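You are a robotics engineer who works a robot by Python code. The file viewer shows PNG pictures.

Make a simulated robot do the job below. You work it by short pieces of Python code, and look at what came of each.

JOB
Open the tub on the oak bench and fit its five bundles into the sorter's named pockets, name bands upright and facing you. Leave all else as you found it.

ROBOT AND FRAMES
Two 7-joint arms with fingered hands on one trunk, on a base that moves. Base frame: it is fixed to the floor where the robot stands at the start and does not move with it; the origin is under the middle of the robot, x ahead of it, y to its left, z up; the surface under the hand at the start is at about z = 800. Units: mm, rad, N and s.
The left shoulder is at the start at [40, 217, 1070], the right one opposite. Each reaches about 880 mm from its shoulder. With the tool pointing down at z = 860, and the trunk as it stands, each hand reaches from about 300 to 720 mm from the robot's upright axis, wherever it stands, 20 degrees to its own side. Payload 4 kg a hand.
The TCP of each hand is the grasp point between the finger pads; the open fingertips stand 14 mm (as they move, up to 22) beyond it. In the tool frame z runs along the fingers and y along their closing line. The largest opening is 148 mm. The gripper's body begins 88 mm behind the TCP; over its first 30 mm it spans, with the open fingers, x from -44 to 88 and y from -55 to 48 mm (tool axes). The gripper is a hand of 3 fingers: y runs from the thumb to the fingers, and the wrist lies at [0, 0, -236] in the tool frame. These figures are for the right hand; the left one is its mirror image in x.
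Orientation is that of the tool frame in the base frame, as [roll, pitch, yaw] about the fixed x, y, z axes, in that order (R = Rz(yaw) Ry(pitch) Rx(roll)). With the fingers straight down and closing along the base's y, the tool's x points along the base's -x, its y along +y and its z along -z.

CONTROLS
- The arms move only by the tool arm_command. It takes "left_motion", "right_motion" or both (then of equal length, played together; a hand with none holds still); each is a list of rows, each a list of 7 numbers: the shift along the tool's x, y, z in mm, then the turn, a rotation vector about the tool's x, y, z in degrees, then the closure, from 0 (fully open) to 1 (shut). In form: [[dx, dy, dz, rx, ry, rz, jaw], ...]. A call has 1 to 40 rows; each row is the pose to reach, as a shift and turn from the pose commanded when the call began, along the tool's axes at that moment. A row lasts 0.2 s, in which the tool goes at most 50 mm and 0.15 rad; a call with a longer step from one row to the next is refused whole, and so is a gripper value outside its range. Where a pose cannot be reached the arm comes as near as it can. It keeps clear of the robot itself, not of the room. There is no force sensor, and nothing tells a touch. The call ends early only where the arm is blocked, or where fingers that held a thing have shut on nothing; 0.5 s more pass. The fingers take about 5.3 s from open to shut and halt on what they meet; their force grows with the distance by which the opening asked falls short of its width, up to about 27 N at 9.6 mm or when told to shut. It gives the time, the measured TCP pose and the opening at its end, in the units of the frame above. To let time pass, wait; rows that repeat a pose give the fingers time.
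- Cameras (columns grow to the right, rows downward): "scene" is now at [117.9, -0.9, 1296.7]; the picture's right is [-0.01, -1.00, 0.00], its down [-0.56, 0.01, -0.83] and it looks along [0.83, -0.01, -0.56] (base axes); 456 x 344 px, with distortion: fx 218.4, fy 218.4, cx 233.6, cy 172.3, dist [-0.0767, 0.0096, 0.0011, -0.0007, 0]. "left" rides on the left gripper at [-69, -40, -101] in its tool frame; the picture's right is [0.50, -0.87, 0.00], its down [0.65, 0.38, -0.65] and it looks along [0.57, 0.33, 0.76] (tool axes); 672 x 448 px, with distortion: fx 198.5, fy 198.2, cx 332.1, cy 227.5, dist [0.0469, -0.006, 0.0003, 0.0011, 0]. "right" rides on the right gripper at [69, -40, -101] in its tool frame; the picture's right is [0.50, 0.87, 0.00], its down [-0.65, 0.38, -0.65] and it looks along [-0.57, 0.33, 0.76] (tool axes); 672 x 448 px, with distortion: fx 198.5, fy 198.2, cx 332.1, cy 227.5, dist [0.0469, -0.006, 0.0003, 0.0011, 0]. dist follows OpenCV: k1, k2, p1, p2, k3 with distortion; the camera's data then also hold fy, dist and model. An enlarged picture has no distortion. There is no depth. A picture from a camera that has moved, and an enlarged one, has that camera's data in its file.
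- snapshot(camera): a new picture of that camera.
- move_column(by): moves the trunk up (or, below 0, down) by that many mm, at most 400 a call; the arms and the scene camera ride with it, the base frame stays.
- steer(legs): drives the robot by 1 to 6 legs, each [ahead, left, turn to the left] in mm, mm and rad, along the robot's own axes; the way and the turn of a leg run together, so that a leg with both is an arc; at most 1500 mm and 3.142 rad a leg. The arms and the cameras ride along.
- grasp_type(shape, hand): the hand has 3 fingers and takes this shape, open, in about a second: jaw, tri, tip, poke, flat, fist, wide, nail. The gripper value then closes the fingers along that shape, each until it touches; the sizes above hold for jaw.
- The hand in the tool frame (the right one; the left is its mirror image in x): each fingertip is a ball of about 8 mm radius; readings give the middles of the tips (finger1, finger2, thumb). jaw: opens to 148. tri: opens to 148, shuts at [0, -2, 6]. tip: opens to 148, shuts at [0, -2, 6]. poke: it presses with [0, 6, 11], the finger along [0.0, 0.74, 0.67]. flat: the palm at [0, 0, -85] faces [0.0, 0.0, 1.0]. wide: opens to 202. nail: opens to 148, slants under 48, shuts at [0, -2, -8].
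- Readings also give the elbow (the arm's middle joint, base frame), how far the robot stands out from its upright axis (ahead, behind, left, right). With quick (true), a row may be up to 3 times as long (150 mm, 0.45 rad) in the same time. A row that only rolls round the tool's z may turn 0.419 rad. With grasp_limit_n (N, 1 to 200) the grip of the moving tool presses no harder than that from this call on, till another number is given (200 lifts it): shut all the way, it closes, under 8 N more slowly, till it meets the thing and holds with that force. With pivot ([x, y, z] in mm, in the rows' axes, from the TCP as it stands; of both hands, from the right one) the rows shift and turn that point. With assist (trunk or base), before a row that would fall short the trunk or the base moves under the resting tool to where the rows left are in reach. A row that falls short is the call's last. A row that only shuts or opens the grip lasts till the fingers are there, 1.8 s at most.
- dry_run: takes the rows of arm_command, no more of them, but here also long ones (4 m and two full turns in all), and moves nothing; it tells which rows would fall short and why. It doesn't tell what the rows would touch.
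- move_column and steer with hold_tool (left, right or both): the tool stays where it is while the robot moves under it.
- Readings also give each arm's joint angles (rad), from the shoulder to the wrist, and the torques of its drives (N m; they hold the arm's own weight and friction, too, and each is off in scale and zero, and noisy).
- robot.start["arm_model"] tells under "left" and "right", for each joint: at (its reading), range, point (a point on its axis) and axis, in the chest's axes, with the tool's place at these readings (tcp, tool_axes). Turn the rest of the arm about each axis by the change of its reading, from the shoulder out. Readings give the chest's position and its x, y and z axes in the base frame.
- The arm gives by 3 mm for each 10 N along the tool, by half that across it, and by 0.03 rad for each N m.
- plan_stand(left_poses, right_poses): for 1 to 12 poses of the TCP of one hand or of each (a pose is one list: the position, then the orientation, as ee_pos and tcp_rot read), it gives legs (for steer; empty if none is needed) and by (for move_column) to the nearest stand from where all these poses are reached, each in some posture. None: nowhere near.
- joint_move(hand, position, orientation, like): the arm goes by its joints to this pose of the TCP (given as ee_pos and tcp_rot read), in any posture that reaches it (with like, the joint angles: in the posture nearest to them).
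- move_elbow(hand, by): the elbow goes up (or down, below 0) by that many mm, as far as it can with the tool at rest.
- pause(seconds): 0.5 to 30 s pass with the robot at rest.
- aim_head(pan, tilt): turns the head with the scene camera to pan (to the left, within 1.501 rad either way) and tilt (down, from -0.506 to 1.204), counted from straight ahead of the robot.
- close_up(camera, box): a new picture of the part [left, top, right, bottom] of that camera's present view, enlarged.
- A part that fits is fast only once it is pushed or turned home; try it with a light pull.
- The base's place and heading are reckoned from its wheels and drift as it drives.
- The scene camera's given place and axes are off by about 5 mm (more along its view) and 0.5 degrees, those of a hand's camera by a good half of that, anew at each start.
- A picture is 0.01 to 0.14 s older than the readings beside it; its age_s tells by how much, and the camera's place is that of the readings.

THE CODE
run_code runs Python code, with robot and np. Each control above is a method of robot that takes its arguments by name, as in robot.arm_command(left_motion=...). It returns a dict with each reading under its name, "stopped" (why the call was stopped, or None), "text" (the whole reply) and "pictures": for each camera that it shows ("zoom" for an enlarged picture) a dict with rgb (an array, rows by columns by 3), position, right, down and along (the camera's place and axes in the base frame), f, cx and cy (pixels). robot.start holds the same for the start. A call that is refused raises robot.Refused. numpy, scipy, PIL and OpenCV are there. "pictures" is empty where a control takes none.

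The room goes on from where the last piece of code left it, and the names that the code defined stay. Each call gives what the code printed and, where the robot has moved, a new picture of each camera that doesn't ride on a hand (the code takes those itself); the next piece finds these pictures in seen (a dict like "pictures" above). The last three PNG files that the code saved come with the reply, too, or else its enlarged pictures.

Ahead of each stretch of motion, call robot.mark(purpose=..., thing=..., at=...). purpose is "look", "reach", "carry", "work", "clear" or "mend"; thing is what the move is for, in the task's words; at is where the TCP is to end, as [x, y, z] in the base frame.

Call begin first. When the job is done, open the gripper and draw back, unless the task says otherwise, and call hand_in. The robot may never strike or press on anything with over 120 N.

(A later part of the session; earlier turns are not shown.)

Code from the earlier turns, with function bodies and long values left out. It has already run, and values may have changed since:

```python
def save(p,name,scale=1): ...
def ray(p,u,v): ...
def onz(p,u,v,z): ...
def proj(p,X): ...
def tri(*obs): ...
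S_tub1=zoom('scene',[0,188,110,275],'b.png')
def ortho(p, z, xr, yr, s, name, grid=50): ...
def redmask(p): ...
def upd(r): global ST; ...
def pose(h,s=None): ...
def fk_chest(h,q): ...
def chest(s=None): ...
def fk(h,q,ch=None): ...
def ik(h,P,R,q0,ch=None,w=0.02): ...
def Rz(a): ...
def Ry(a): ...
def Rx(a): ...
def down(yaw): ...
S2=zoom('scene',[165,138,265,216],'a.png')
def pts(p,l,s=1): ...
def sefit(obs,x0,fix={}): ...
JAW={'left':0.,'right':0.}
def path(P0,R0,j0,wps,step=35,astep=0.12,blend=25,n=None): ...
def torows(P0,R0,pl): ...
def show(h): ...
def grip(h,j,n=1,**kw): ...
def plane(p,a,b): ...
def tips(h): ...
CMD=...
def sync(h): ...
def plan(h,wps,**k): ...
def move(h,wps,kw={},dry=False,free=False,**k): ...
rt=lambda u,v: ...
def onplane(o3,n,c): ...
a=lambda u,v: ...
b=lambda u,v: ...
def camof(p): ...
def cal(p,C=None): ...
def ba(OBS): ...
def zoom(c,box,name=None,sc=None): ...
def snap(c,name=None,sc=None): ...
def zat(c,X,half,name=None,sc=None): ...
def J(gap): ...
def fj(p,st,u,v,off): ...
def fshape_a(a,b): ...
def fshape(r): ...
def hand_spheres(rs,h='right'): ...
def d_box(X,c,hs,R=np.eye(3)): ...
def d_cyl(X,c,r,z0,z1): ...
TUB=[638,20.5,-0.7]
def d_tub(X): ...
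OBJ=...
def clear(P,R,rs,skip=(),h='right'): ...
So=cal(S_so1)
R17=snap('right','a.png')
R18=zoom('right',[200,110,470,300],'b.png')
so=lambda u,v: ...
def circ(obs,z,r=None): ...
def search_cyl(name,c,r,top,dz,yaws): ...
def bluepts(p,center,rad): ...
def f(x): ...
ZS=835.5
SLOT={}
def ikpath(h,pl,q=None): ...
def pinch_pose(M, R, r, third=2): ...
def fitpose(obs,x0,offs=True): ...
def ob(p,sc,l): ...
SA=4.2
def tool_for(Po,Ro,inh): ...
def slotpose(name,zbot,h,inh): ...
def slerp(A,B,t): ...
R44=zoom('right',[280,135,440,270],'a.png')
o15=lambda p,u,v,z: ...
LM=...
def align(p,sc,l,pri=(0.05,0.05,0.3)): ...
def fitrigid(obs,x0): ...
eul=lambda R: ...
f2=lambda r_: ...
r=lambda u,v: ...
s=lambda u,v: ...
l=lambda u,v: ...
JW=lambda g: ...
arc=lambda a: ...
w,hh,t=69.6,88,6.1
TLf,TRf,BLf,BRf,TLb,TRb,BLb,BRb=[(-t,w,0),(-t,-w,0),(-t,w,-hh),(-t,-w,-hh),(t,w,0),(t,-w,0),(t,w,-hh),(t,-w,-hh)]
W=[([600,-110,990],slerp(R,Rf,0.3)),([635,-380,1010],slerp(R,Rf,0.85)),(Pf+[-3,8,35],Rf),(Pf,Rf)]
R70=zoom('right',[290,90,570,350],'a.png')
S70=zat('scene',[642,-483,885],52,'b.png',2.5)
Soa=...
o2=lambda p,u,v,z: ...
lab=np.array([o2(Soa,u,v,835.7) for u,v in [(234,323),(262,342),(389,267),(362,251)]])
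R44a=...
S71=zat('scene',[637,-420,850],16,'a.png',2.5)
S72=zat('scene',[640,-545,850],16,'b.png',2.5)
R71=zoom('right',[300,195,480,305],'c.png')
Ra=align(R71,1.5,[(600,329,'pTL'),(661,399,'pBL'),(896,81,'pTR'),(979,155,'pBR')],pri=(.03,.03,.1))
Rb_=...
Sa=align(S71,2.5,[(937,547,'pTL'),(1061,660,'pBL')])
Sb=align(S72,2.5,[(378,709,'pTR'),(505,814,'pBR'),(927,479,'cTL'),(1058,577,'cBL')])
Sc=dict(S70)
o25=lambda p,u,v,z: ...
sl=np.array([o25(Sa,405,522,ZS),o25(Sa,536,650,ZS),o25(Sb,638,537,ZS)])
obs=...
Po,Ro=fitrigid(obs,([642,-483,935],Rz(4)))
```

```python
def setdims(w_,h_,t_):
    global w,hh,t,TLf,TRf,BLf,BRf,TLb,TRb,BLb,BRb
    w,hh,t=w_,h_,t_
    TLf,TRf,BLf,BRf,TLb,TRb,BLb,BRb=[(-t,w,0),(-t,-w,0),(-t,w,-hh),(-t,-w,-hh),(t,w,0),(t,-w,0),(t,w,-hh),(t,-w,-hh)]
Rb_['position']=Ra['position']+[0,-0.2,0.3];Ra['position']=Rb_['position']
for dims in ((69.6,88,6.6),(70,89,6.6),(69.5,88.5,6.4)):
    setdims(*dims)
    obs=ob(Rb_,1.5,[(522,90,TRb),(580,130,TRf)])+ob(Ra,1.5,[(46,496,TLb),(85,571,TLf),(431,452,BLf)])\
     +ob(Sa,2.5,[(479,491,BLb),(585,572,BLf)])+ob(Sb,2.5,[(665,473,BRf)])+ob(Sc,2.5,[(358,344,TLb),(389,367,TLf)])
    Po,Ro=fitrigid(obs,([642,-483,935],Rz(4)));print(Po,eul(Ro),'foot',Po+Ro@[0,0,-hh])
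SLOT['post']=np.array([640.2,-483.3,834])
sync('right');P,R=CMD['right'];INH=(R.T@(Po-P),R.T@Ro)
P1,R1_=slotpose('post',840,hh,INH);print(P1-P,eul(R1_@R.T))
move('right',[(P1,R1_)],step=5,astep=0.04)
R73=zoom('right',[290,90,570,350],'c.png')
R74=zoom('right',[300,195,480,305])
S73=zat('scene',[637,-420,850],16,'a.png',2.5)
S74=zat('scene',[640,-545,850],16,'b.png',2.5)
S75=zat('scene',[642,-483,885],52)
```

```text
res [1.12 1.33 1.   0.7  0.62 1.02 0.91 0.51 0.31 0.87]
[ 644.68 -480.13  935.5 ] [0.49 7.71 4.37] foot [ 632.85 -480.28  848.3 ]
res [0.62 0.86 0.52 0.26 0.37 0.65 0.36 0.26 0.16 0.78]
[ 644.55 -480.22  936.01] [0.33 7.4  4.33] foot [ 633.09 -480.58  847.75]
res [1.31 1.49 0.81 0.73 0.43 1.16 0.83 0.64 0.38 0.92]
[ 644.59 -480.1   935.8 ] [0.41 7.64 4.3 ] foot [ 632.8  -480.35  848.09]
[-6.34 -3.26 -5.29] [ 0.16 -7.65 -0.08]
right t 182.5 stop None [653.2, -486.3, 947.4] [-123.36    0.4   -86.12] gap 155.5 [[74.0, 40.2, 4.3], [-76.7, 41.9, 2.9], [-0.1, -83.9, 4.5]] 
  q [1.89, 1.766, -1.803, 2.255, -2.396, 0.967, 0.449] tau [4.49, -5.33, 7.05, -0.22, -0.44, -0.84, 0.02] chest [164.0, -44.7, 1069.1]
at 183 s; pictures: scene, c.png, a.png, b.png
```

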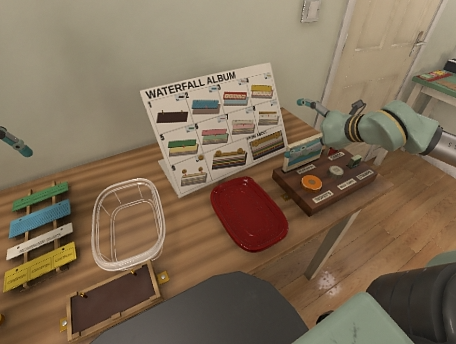

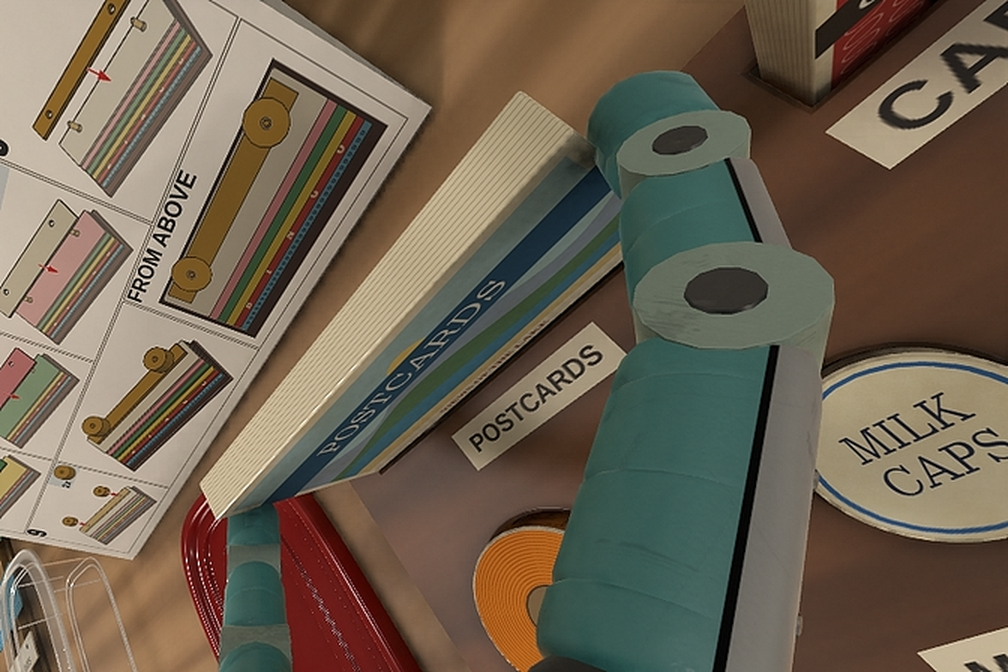

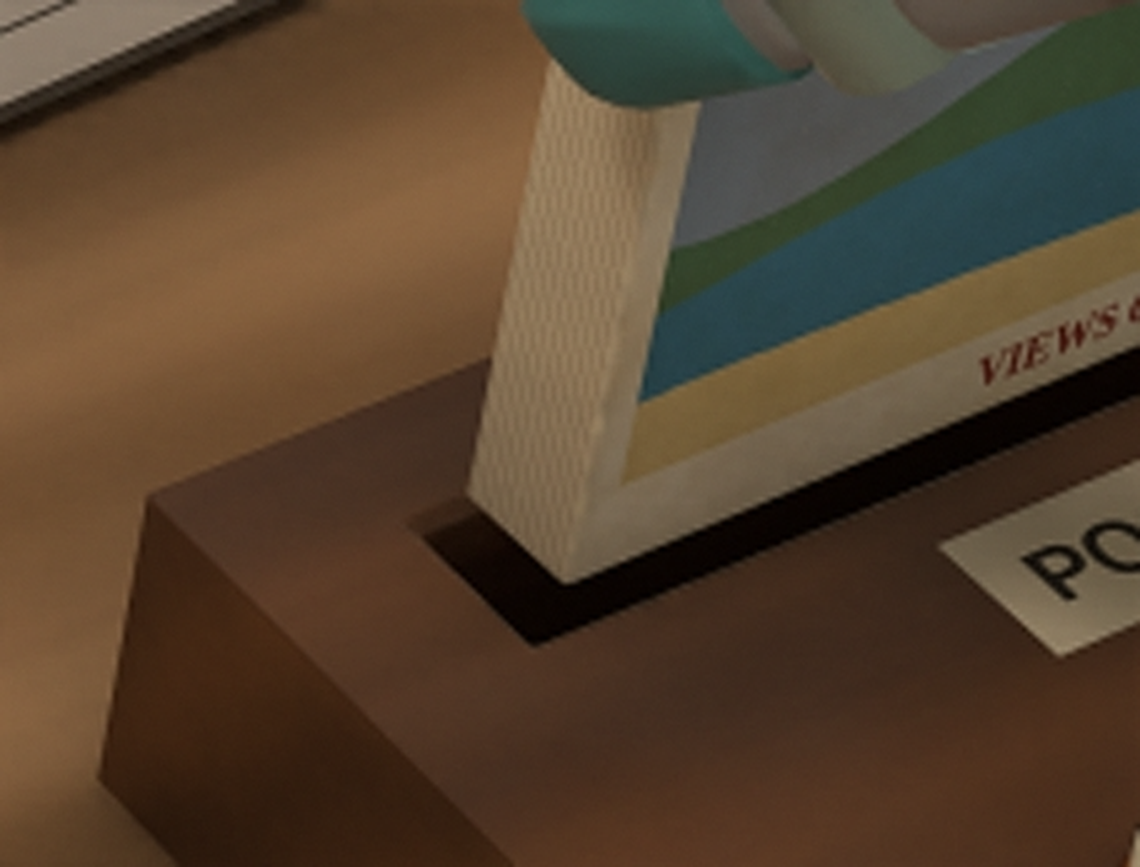

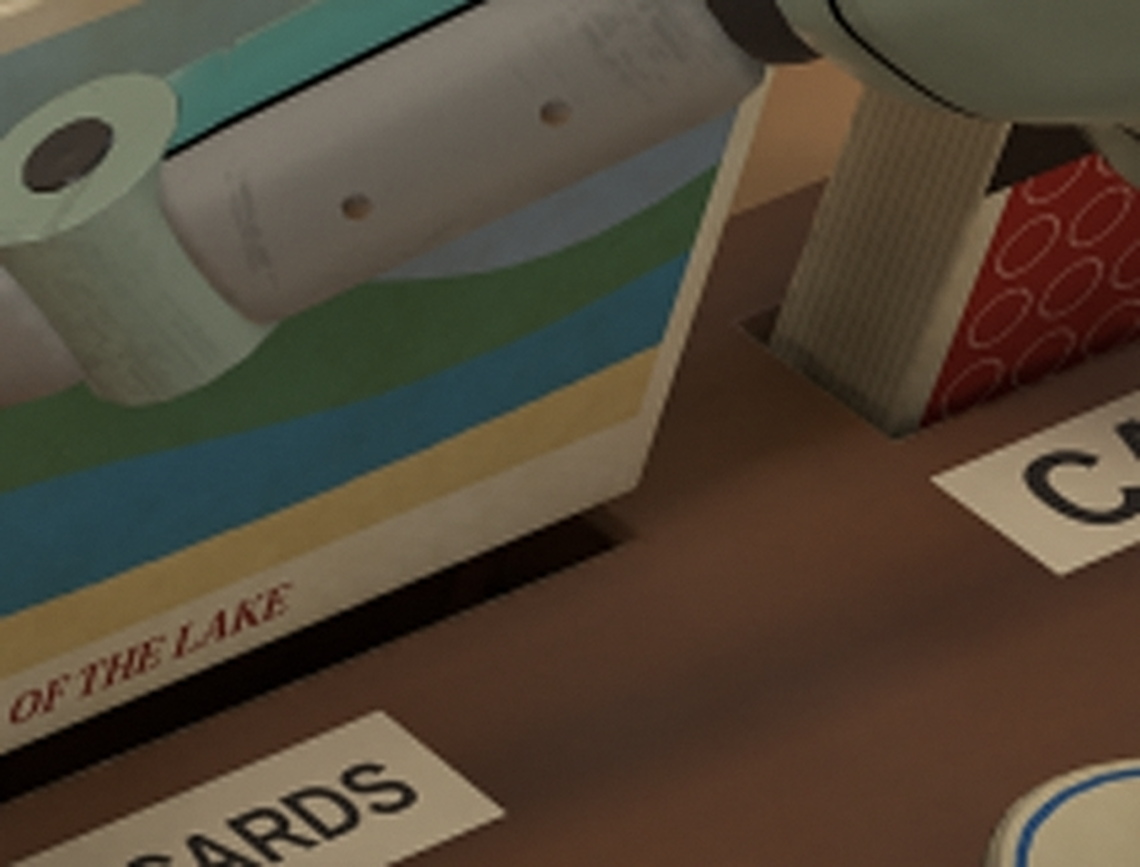

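```python
setdims(70,89,6.6)
Ra=align(R73,1.5,[(450,436,'pTL'),(477,471,'pBL'),(591,321,'pTR'),(826,131,'cTL'),(888,169,'cBL')],pri=(.03,.03,.1))
Sa=align(S73,2.5,[(937,544,'pTL'),(1059,657,'pBL')]);Sb=align(S74,2.5,[(380,709,'pTR'),(507,814,'pBR'),(929,479,'cTL'),(1060,577,'cBL')])
obs=ob(Ra,1.5,[(521,90,TRb),(579,130,TRf),(200,486,TLb),(220,521,TLf),(376,469,BLf)])+ob(Sa,2.5,[(466,494,BLb),(565,585,BLf)])+ob(Sb,2.5,[(639,487,BRf)])
Po,Ro=fitrigid(obs,([642,-483,935],Rz(4)));print(Po,eul(Ro),'foot',Po+Ro@[0,0,-hh],SLOT['post'])
print(o15(Ra,381,474,ZS))
save(R74,'a.png',1.5)
```

```text
shift [-1.96  1.05  1.78] [0.18, 0.31, 0.54, 0.16, 0.31]
shift [-1.89  1.54 -0.09] [0.11, 0.1]
shift [-2.56  1.47  0.99] [0.53, 0.42, 0.48, 0.55]
res [0.69 0.54 0.47 0.6  0.4  0.66 0.52 0.73]
[ 639.49 -484.15  929.97] [-0.01  0.41  4.45] foot [ 638.86 -484.22  840.97] [ 640.2 -483.3  834. ]
[ 625.04 -411.47  835.5 ]
at 183 s; pictures: a.png
```

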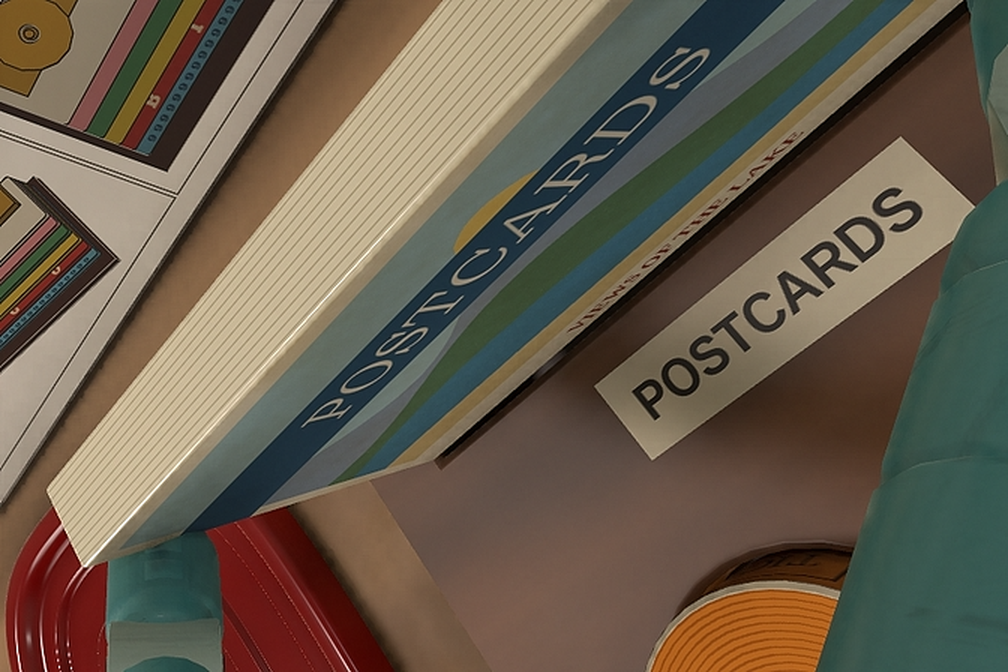

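```python
P,R=CMD['right'];R2_=Rz(-0.15)@R
move('right',[(P+[1.0,0.8,-3],R2_),(P+[1.0,0.8,-12],R2_)],step=3.5,blend=1)
R76=zoom('right',[300,195,480,305],'c.png')
S76=zat('scene',[637,-420,850],16,'a.png',2.5)
S77=zat('scene',[642,-483,885],52,'b.png',2.5)
```

```text
right t 184.2 stop None [655.3, -485.0, 932.7] [-123.36    0.29  -86.12] gap 155.5 [[74.0, 40.2, 4.3], [-76.7, 41.9, 2.9], [-0.1, -83.9, 4.5]] 
  q [1.873, 1.765, -1.84, 2.253, -2.436, 0.923, 0.494] tau [4.6, -5.11, 7.38, -0.57, -0.4, -0.79, -0.03] chest [164.0, -44.7, 1069.1]
at 184 s; pictures: scene, c.png, a.png, b.png
```

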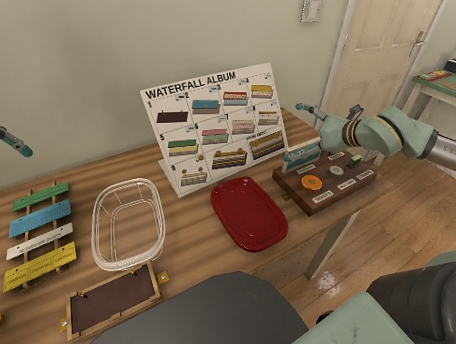

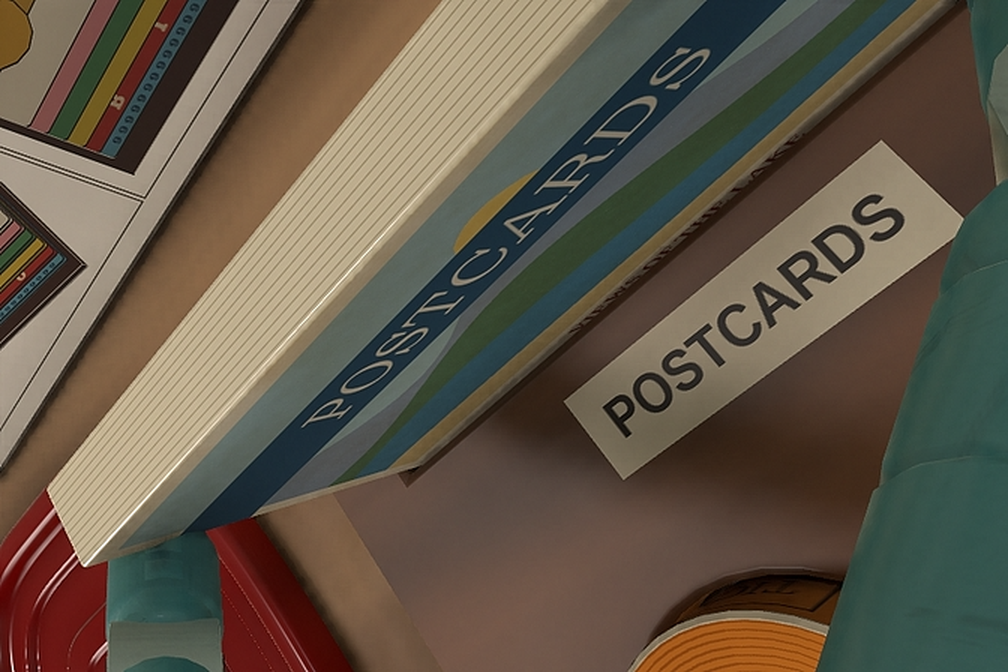

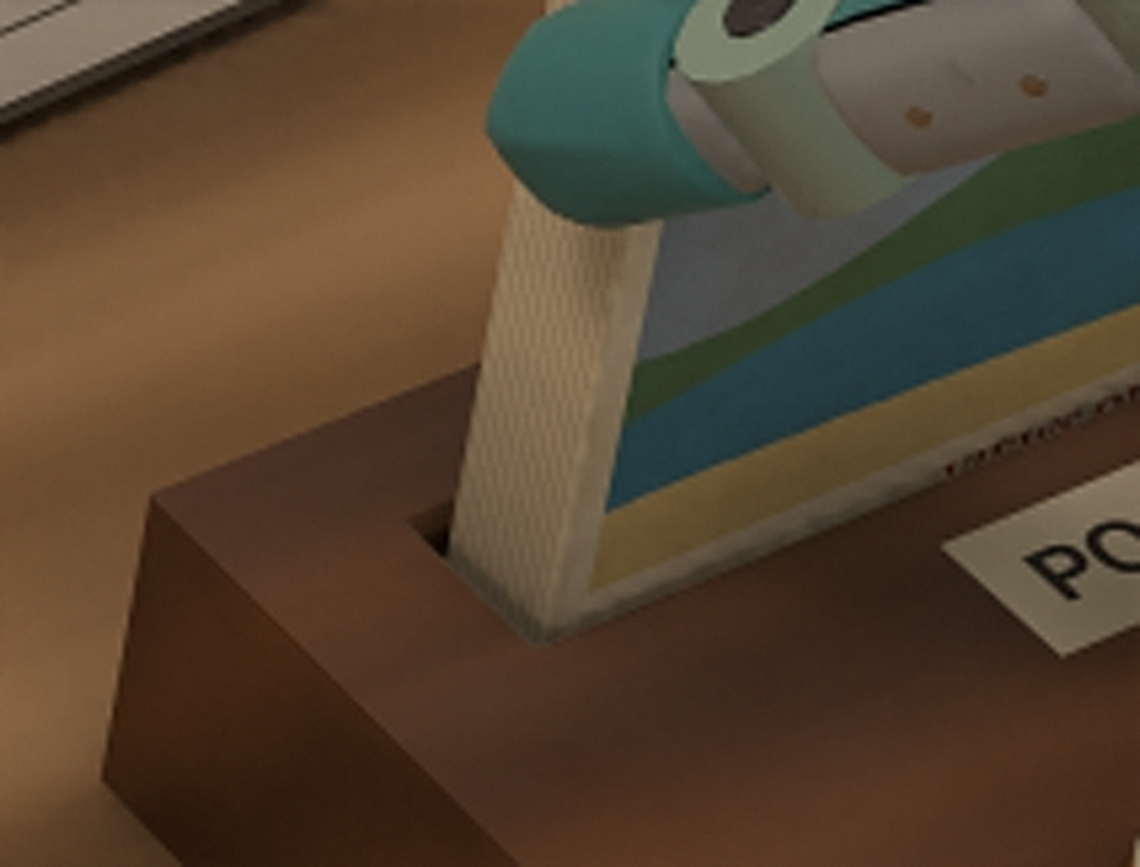

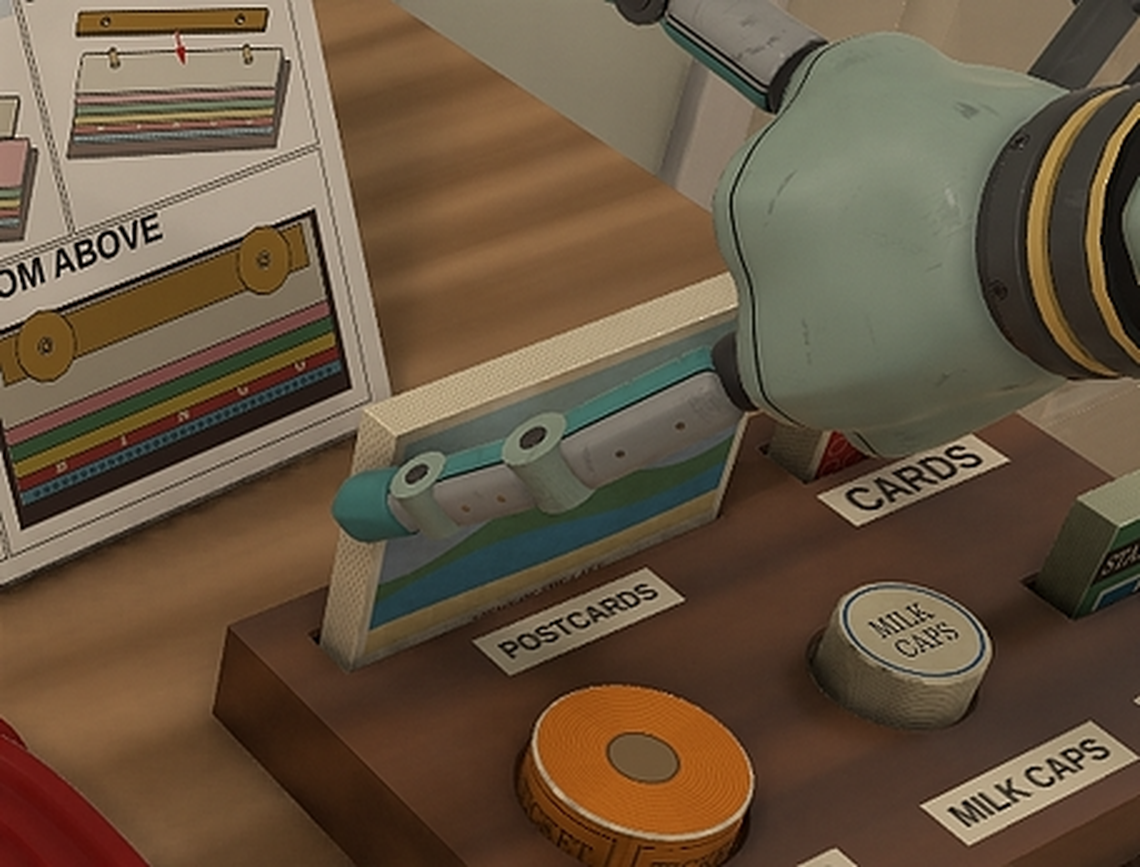

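```python
P,R=CMD['right']
print(clear(P+[0,0,-20],R,[100]*3))
move('right',[(P+[0,0,-20],R)],step=6)
S78=zat('scene',[642,-483,885],52,'a.png',2.5)
robot.mark(purpose='clear',thing="the postcards bundle",at=[635,-485,975])
grip('right',JW(182))
R79=zoom('right',[290,90,570,350],'c.png')
S79=zat('scene',[642,-483,885],52,'b.png',2.5)
```

```text
{'tub': 63.1, 'sorter': 29.6, 'tick': 45.4, 'milk': 40.6, 'cards': 12.3, 'stamps': 56.0, 'coupon': 546.9, 'sheet': 120.0}
right t 185.7 stop None [655.0, -484.8, 914.1] [-123.36    0.4   -86.12] gap 155.5 [[74.0, 40.2, 4.3], [-76.7, 41.9, 2.9], [-0.1, -83.9, 4.5]] 
  q [1.848, 1.765, -1.892, 2.251, -2.501, 0.86, 0.562] tau [4.61, -4.18, 6.85, -0.36, -0.37, -0.78, -0.02] chest [164.0, -44.7, 1069.1]
right t 186.7 stop None [654.9, -485.1, 914.3] [-123.36    0.29  -86.12] gap 180.6 [[85.9, 48.9, -5.3], [-86.1, 49.6, -5.8], [0.1, -98.2, -4.3]] 
  q [1.848, 1.765, -1.892, 2.25, -2.499, 0.862, 0.56] tau [4.29, -5.13, 7.02, -0.49, -0.22, -0.51, -0.05] chest [163.9, -44.6, 1069.1]
at 187 s; pictures: scene, a.png, c.png, b.png
```

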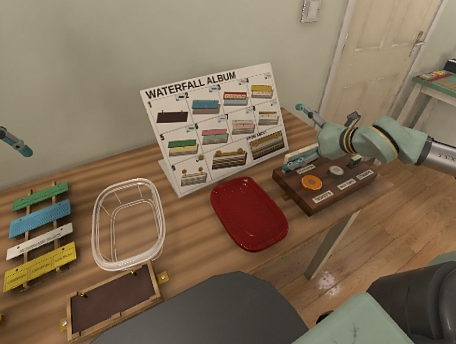

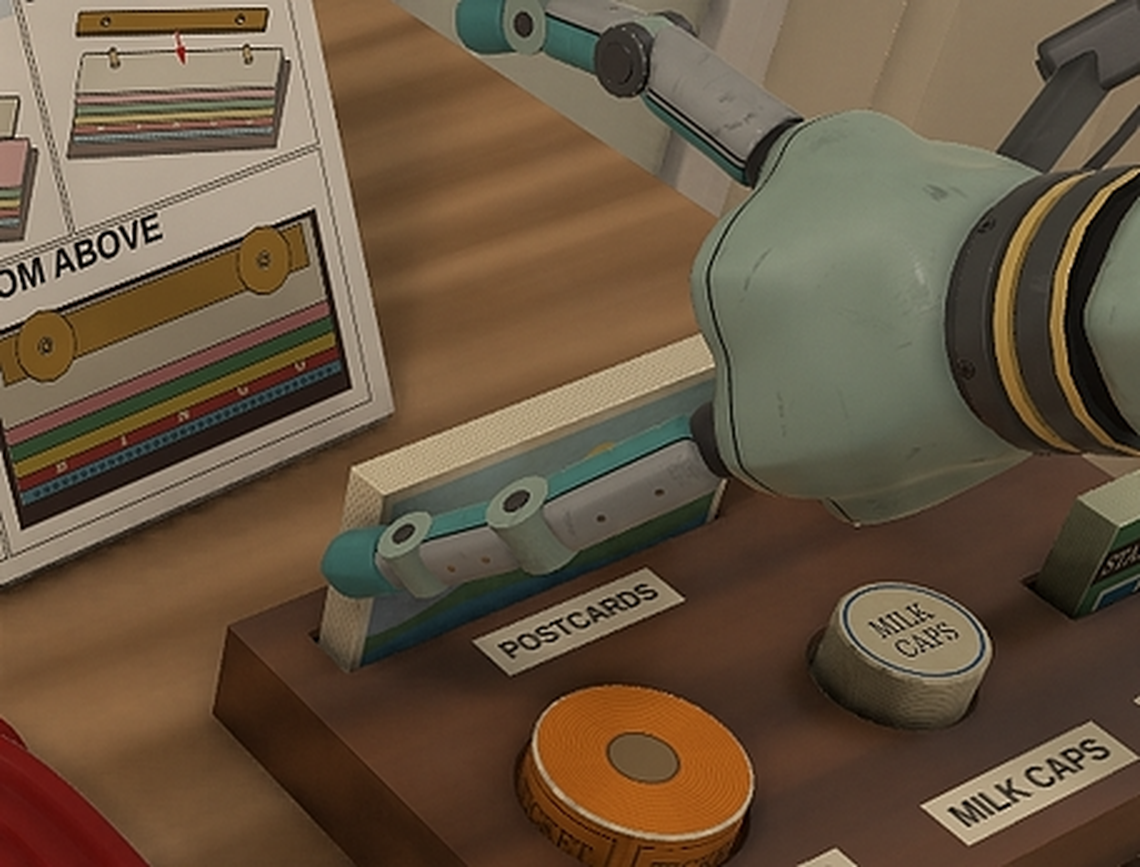

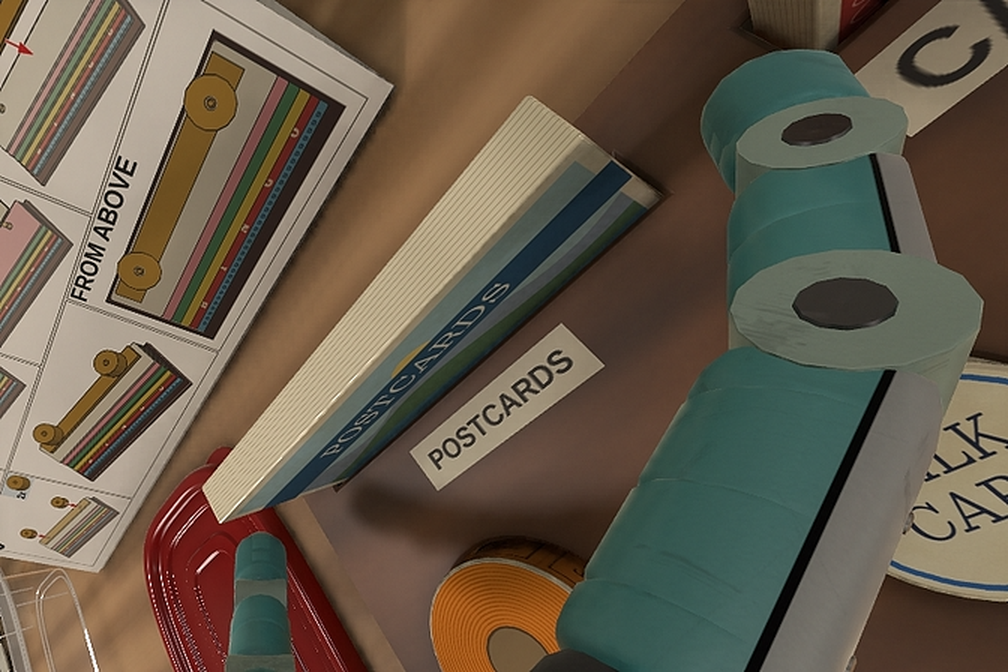

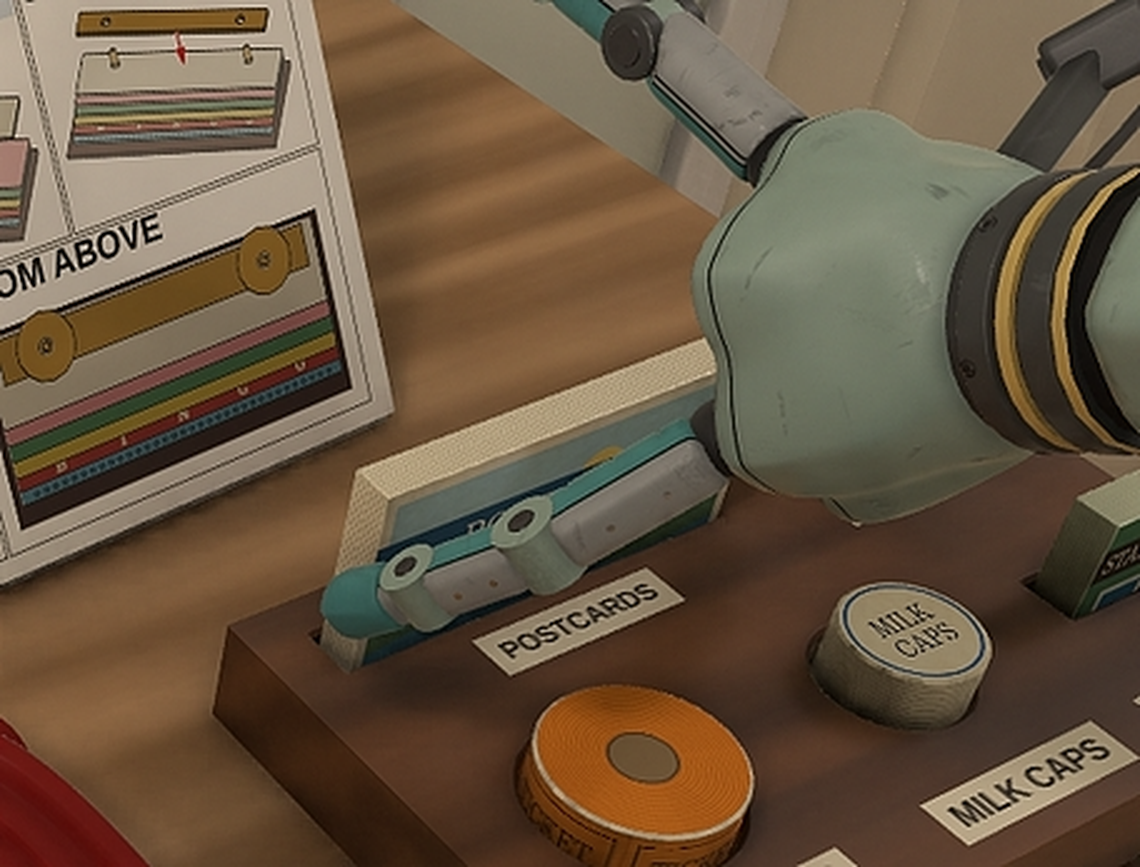

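```python
S80=zat('scene',[637,20,830],52,'a.png',2.5)
L80=zoom('left',[420,0,620,175],'b.png')
print('orig ribs',[onz(cal(S_tub1),u/2,v/2,808.5) for u,v in [(618,484),(424,594)]],[onz(cal(S2),u/2,v/2,808.5) for u,v in [(525,645),(335,645)]])
```

```text
orig ribs [array([625. ,  18.6, 808.5]), array([620.88,  76.18, 808.5 ])] [array([624.09,  17.83, 808.5 ]), array([620.03,  75.11, 808.5 ])]
at 187 s; pictures: a.png, b.png
```

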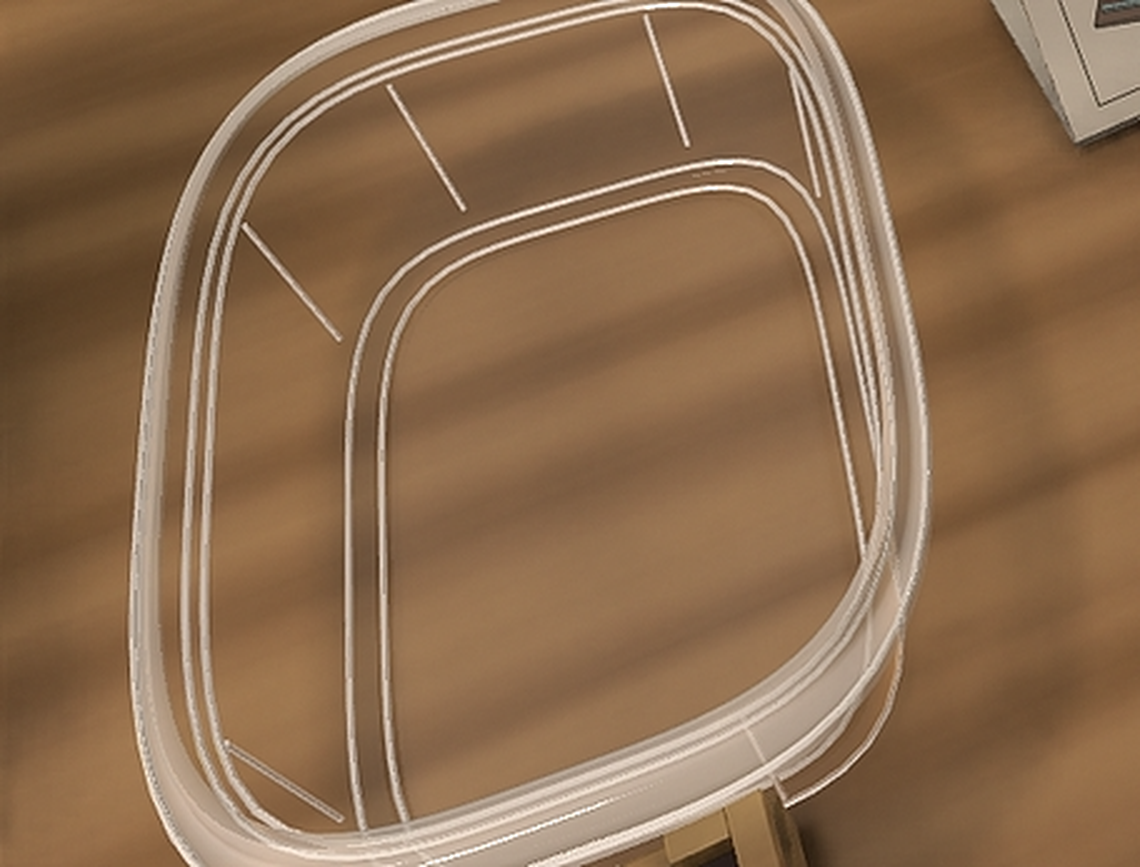

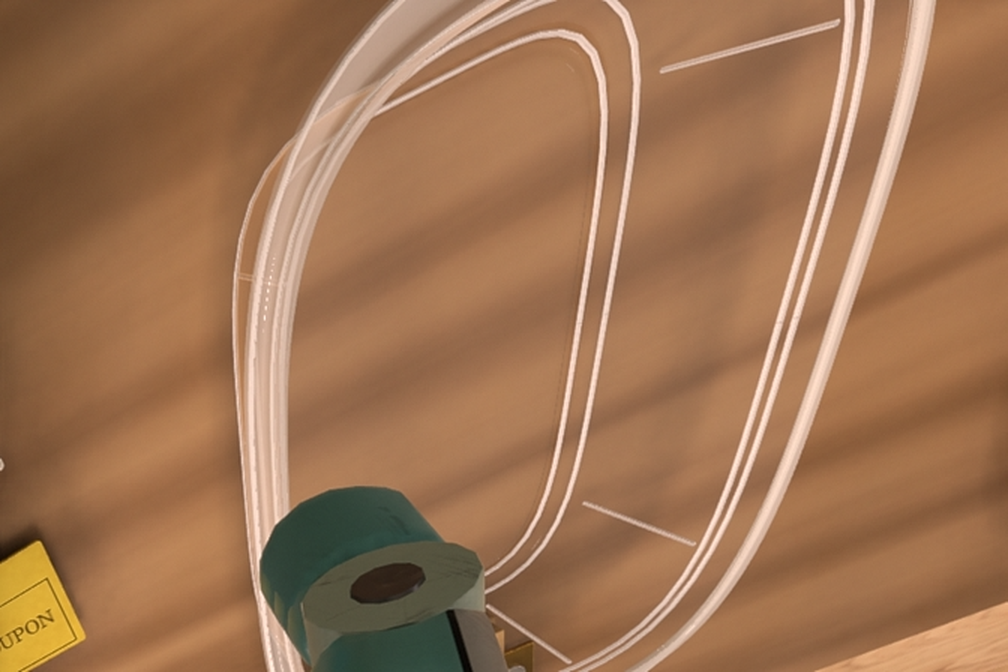

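```python
rb=np.array([o25(S80,u,v,808.5) for u,v in [(340,340),(819,196),(342,820)]]+[o15(L80,584,503,808.5)]);print(rb,rb.mean(0))
TUB[:]=[*rb.mean(0)[:2],-1.7]
OBJ['post']=lambda X:d_box(X,[640.2,-483.3,852],[6.6,70,44.5],Rz(SA))
RL=down(-31.7);PL=np.array([TUB[0],TUB[1],861])+Rz(-1.7)@[29,0,0]
print([clear(PL+[0,0,d],RL,[65]*3,h='left')['tub'] for d in (0,10,20,30)])
sync('left');P0,R0=CMD['right']
WL=[(PL+[5,15,75],RL,J(114)),(PL+[0,0,35],RL,J(114))]
WR=[(P0+[-3,0,50],R0),(P0+[-50,-15,120],slerp(R0,down(94),0.35),0)]
a=plan('left',WL,n=13);b=plan('right',WR,n=13)
print([min(clear(p,r_,[8+101*(1-j)]*3).values()) for p,r_,j in b])
rl,rr=torows(*CMD['left'],a),torows(*CMD['right'],b)
print(robot.dry_run(left_motion=rl,right_motion=rr)['text'])
RL2=down(-26);PL2=np.array([719.3,53.8,861])+Rz(4.05)@[33,3.5,0]
print(robot.dry_run(left_motion=torows(*CMD['left'],plan('left',WL+[(PL,RL),(PL2,RL2),(PL2+[-10,0,60],RL2)])))['text'])
```

```text
[[706.19  80.49 808.5 ]
 [702.92 -38.59 808.5 ]
 [572.15  83.8  808.5 ]
 [570.96 -33.18 808.5 ]] [638.06  23.13 808.5 ]
[4.1, 7.3, 9.4, 14.5]
[8.3, 8.7, 10.7, 19.2, 30.8, 43.6, 57.1, 70.7, 84.6, 98.8, 113.1, 124.7, 130.5]
every row is in reach
left fingertips at the last pose, as now bent (base frame): [[747.0, 20.0, 892.0], [626.0, 95.0, 892.0], [622.0, -47.0, 892.0]]
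right fingertips at the last pose, as now bent (base frame): [[568.0, -590.0, 1008.0], [556.0, -418.0, 1008.0], [681.0, -496.0, 1097.0]]
every row is in reach
left fingertips at the last pose, as now bent (base frame): [[822.0, 65.0, 917.0], [694.0, 128.0, 917.0], [704.0, -14.0, 917.0]]
at 187 s; pictures: scene
```

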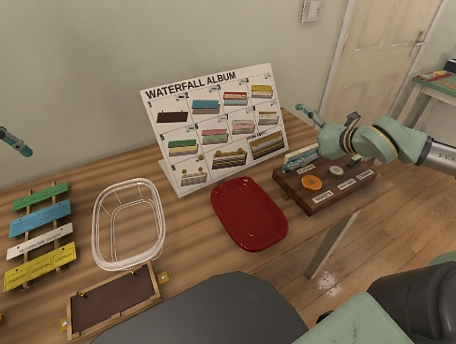

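```python
robot.mark(purpose='mend',thing="the tub",at=list(map(float,PL)))
upd(robot.arm_command(left_motion=rl,right_motion=rr));CMD['left']=a[-1][:2];CMD['right']=b[-1][:2];JAW['left']=a[-1][2];JAW['right']=b[-1][2];show('left');show('right')
move('left',[(PL,RL)],free=True,step=12)
print(tips('left'))
L81=snap('left','a.png')
S81=zat('scene',[600,-540,860],56,'b.png',2.5)
R81=snap('right','c.png')
```

```text
left t 190.5 stop None [664.3, 24.1, 898.4] [-179.91    0.11  148.4 ] gap 114.0 [[-55.4, 33.4, 6.2], [56.4, 33.0, 6.3], [0.1, -64.4, 5.6]] 
  q [1.847, 0.271, -1.775, 1.564, -1.84, 1.738, -1.48] tau [20.7, -0.51, 5.79, -0.68, 0.25, 0.05, -0.04] chest [164.3, -43.8, 1069.1]
right t 190.5 stop None [605.7, -500.6, 1033.4] [-142.9     0.29  -86.17] gap 201.3 [[93.3, 53.8, -11.2], [-94.7, 55.3, -11.7], [0.3, -109.8, -12.4]] 
  q [1.927, 1.627, -1.337, 2.087, -2.164, 1.827, -0.106] tau [5.22, -5.42, 5.85, -1.91, -0.05, -0.52, -0.03] chest [164.3, -43.8, 1069.1]
left t 192.2 stop None [669.5, 21.7, 860.6] [-179.91    0.    148.4 ] gap 114.0 [[-55.4, 33.4, 6.2], [56.4, 33.0, 6.3], [0.1, -64.4, 5.6]] 
  q [1.78, 0.26, -1.796, 1.557, -1.876, 1.681, -1.449] tau [20.23, -1.93, 5.4, -1.09, 0.11, -0.07, 0.02] chest [164.4, -43.8, 1069.1]
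[[734.18  21.11 854.35]
 [638.75  79.35 854.25]
 [635.66 -33.1  855.1 ]]
at 192 s; pictures: scene, a.png, b.png, c.png
```

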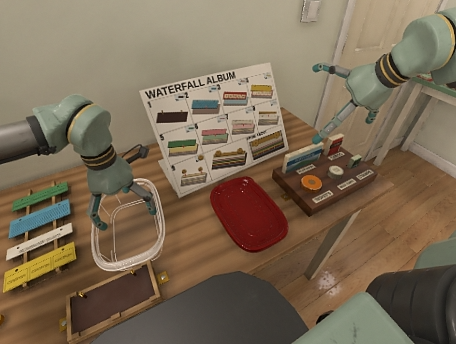

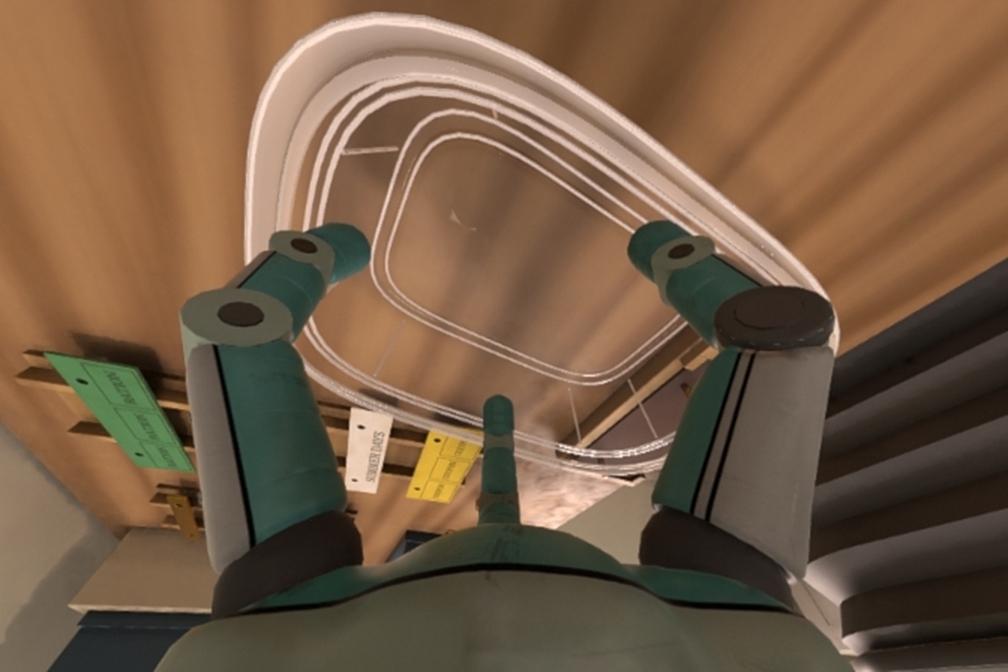

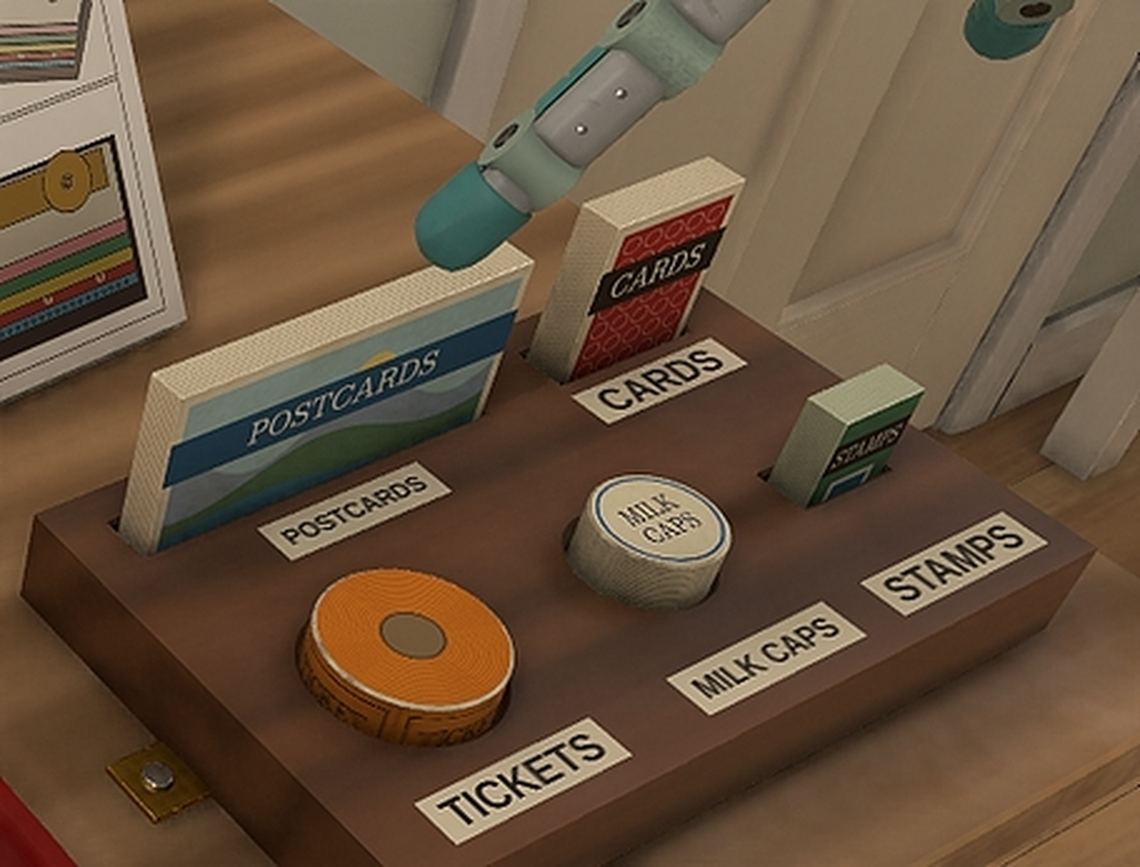

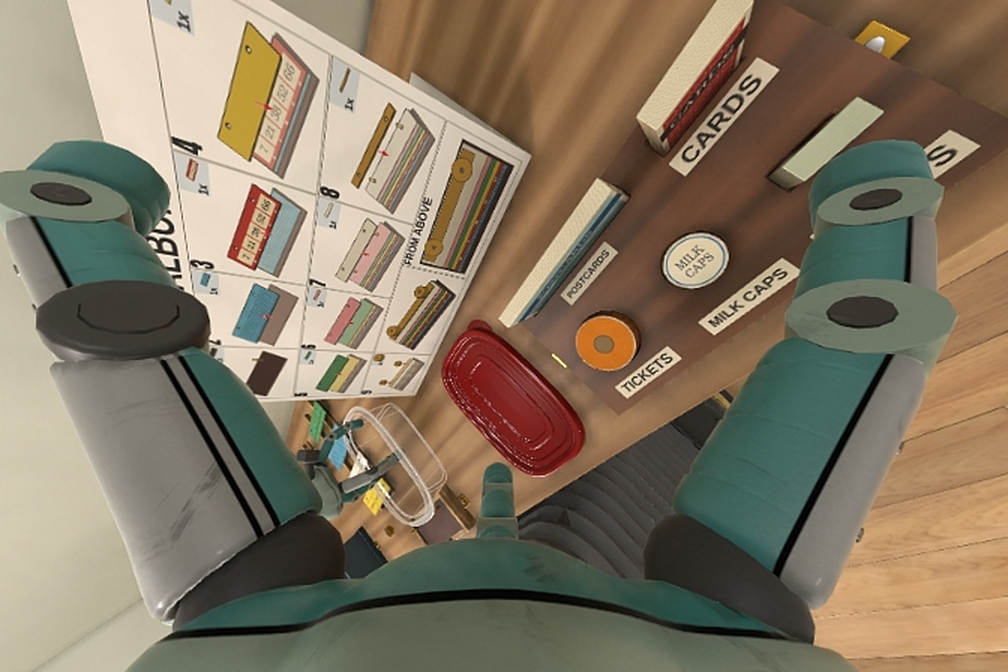

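```python
robot.mark(purpose='mend',thing="the tub",at=list(map(float,PL2)))
move('left',[(PL2+[-1.5,0,0],RL2)],step=10)
S82=zat('scene',[715,50,830],55,'a.png',2.5)
L82=snap('left','b.png')
R82=zoom('right',[320,0,640,270],'c.png',2)
```

```text
left t 195.1 stop None [751.6, 57.2, 861.5] [179.68   0.06 153.67] gap 113.9 [[-55.4, 33.4, 6.2], [56.4, 33.0, 6.3], [0.1, -64.4, 5.6]] 
  q [1.763, 0.197, -1.854, 1.154, -1.827, 1.714, -1.716] tau [22.29, -2.26, 4.5, -1.21, 0.23, 0.07, -0.06] chest [164.5, -43.8, 1069.1]
at 195 s; pictures: scene, a.png, b.png, c.png
```

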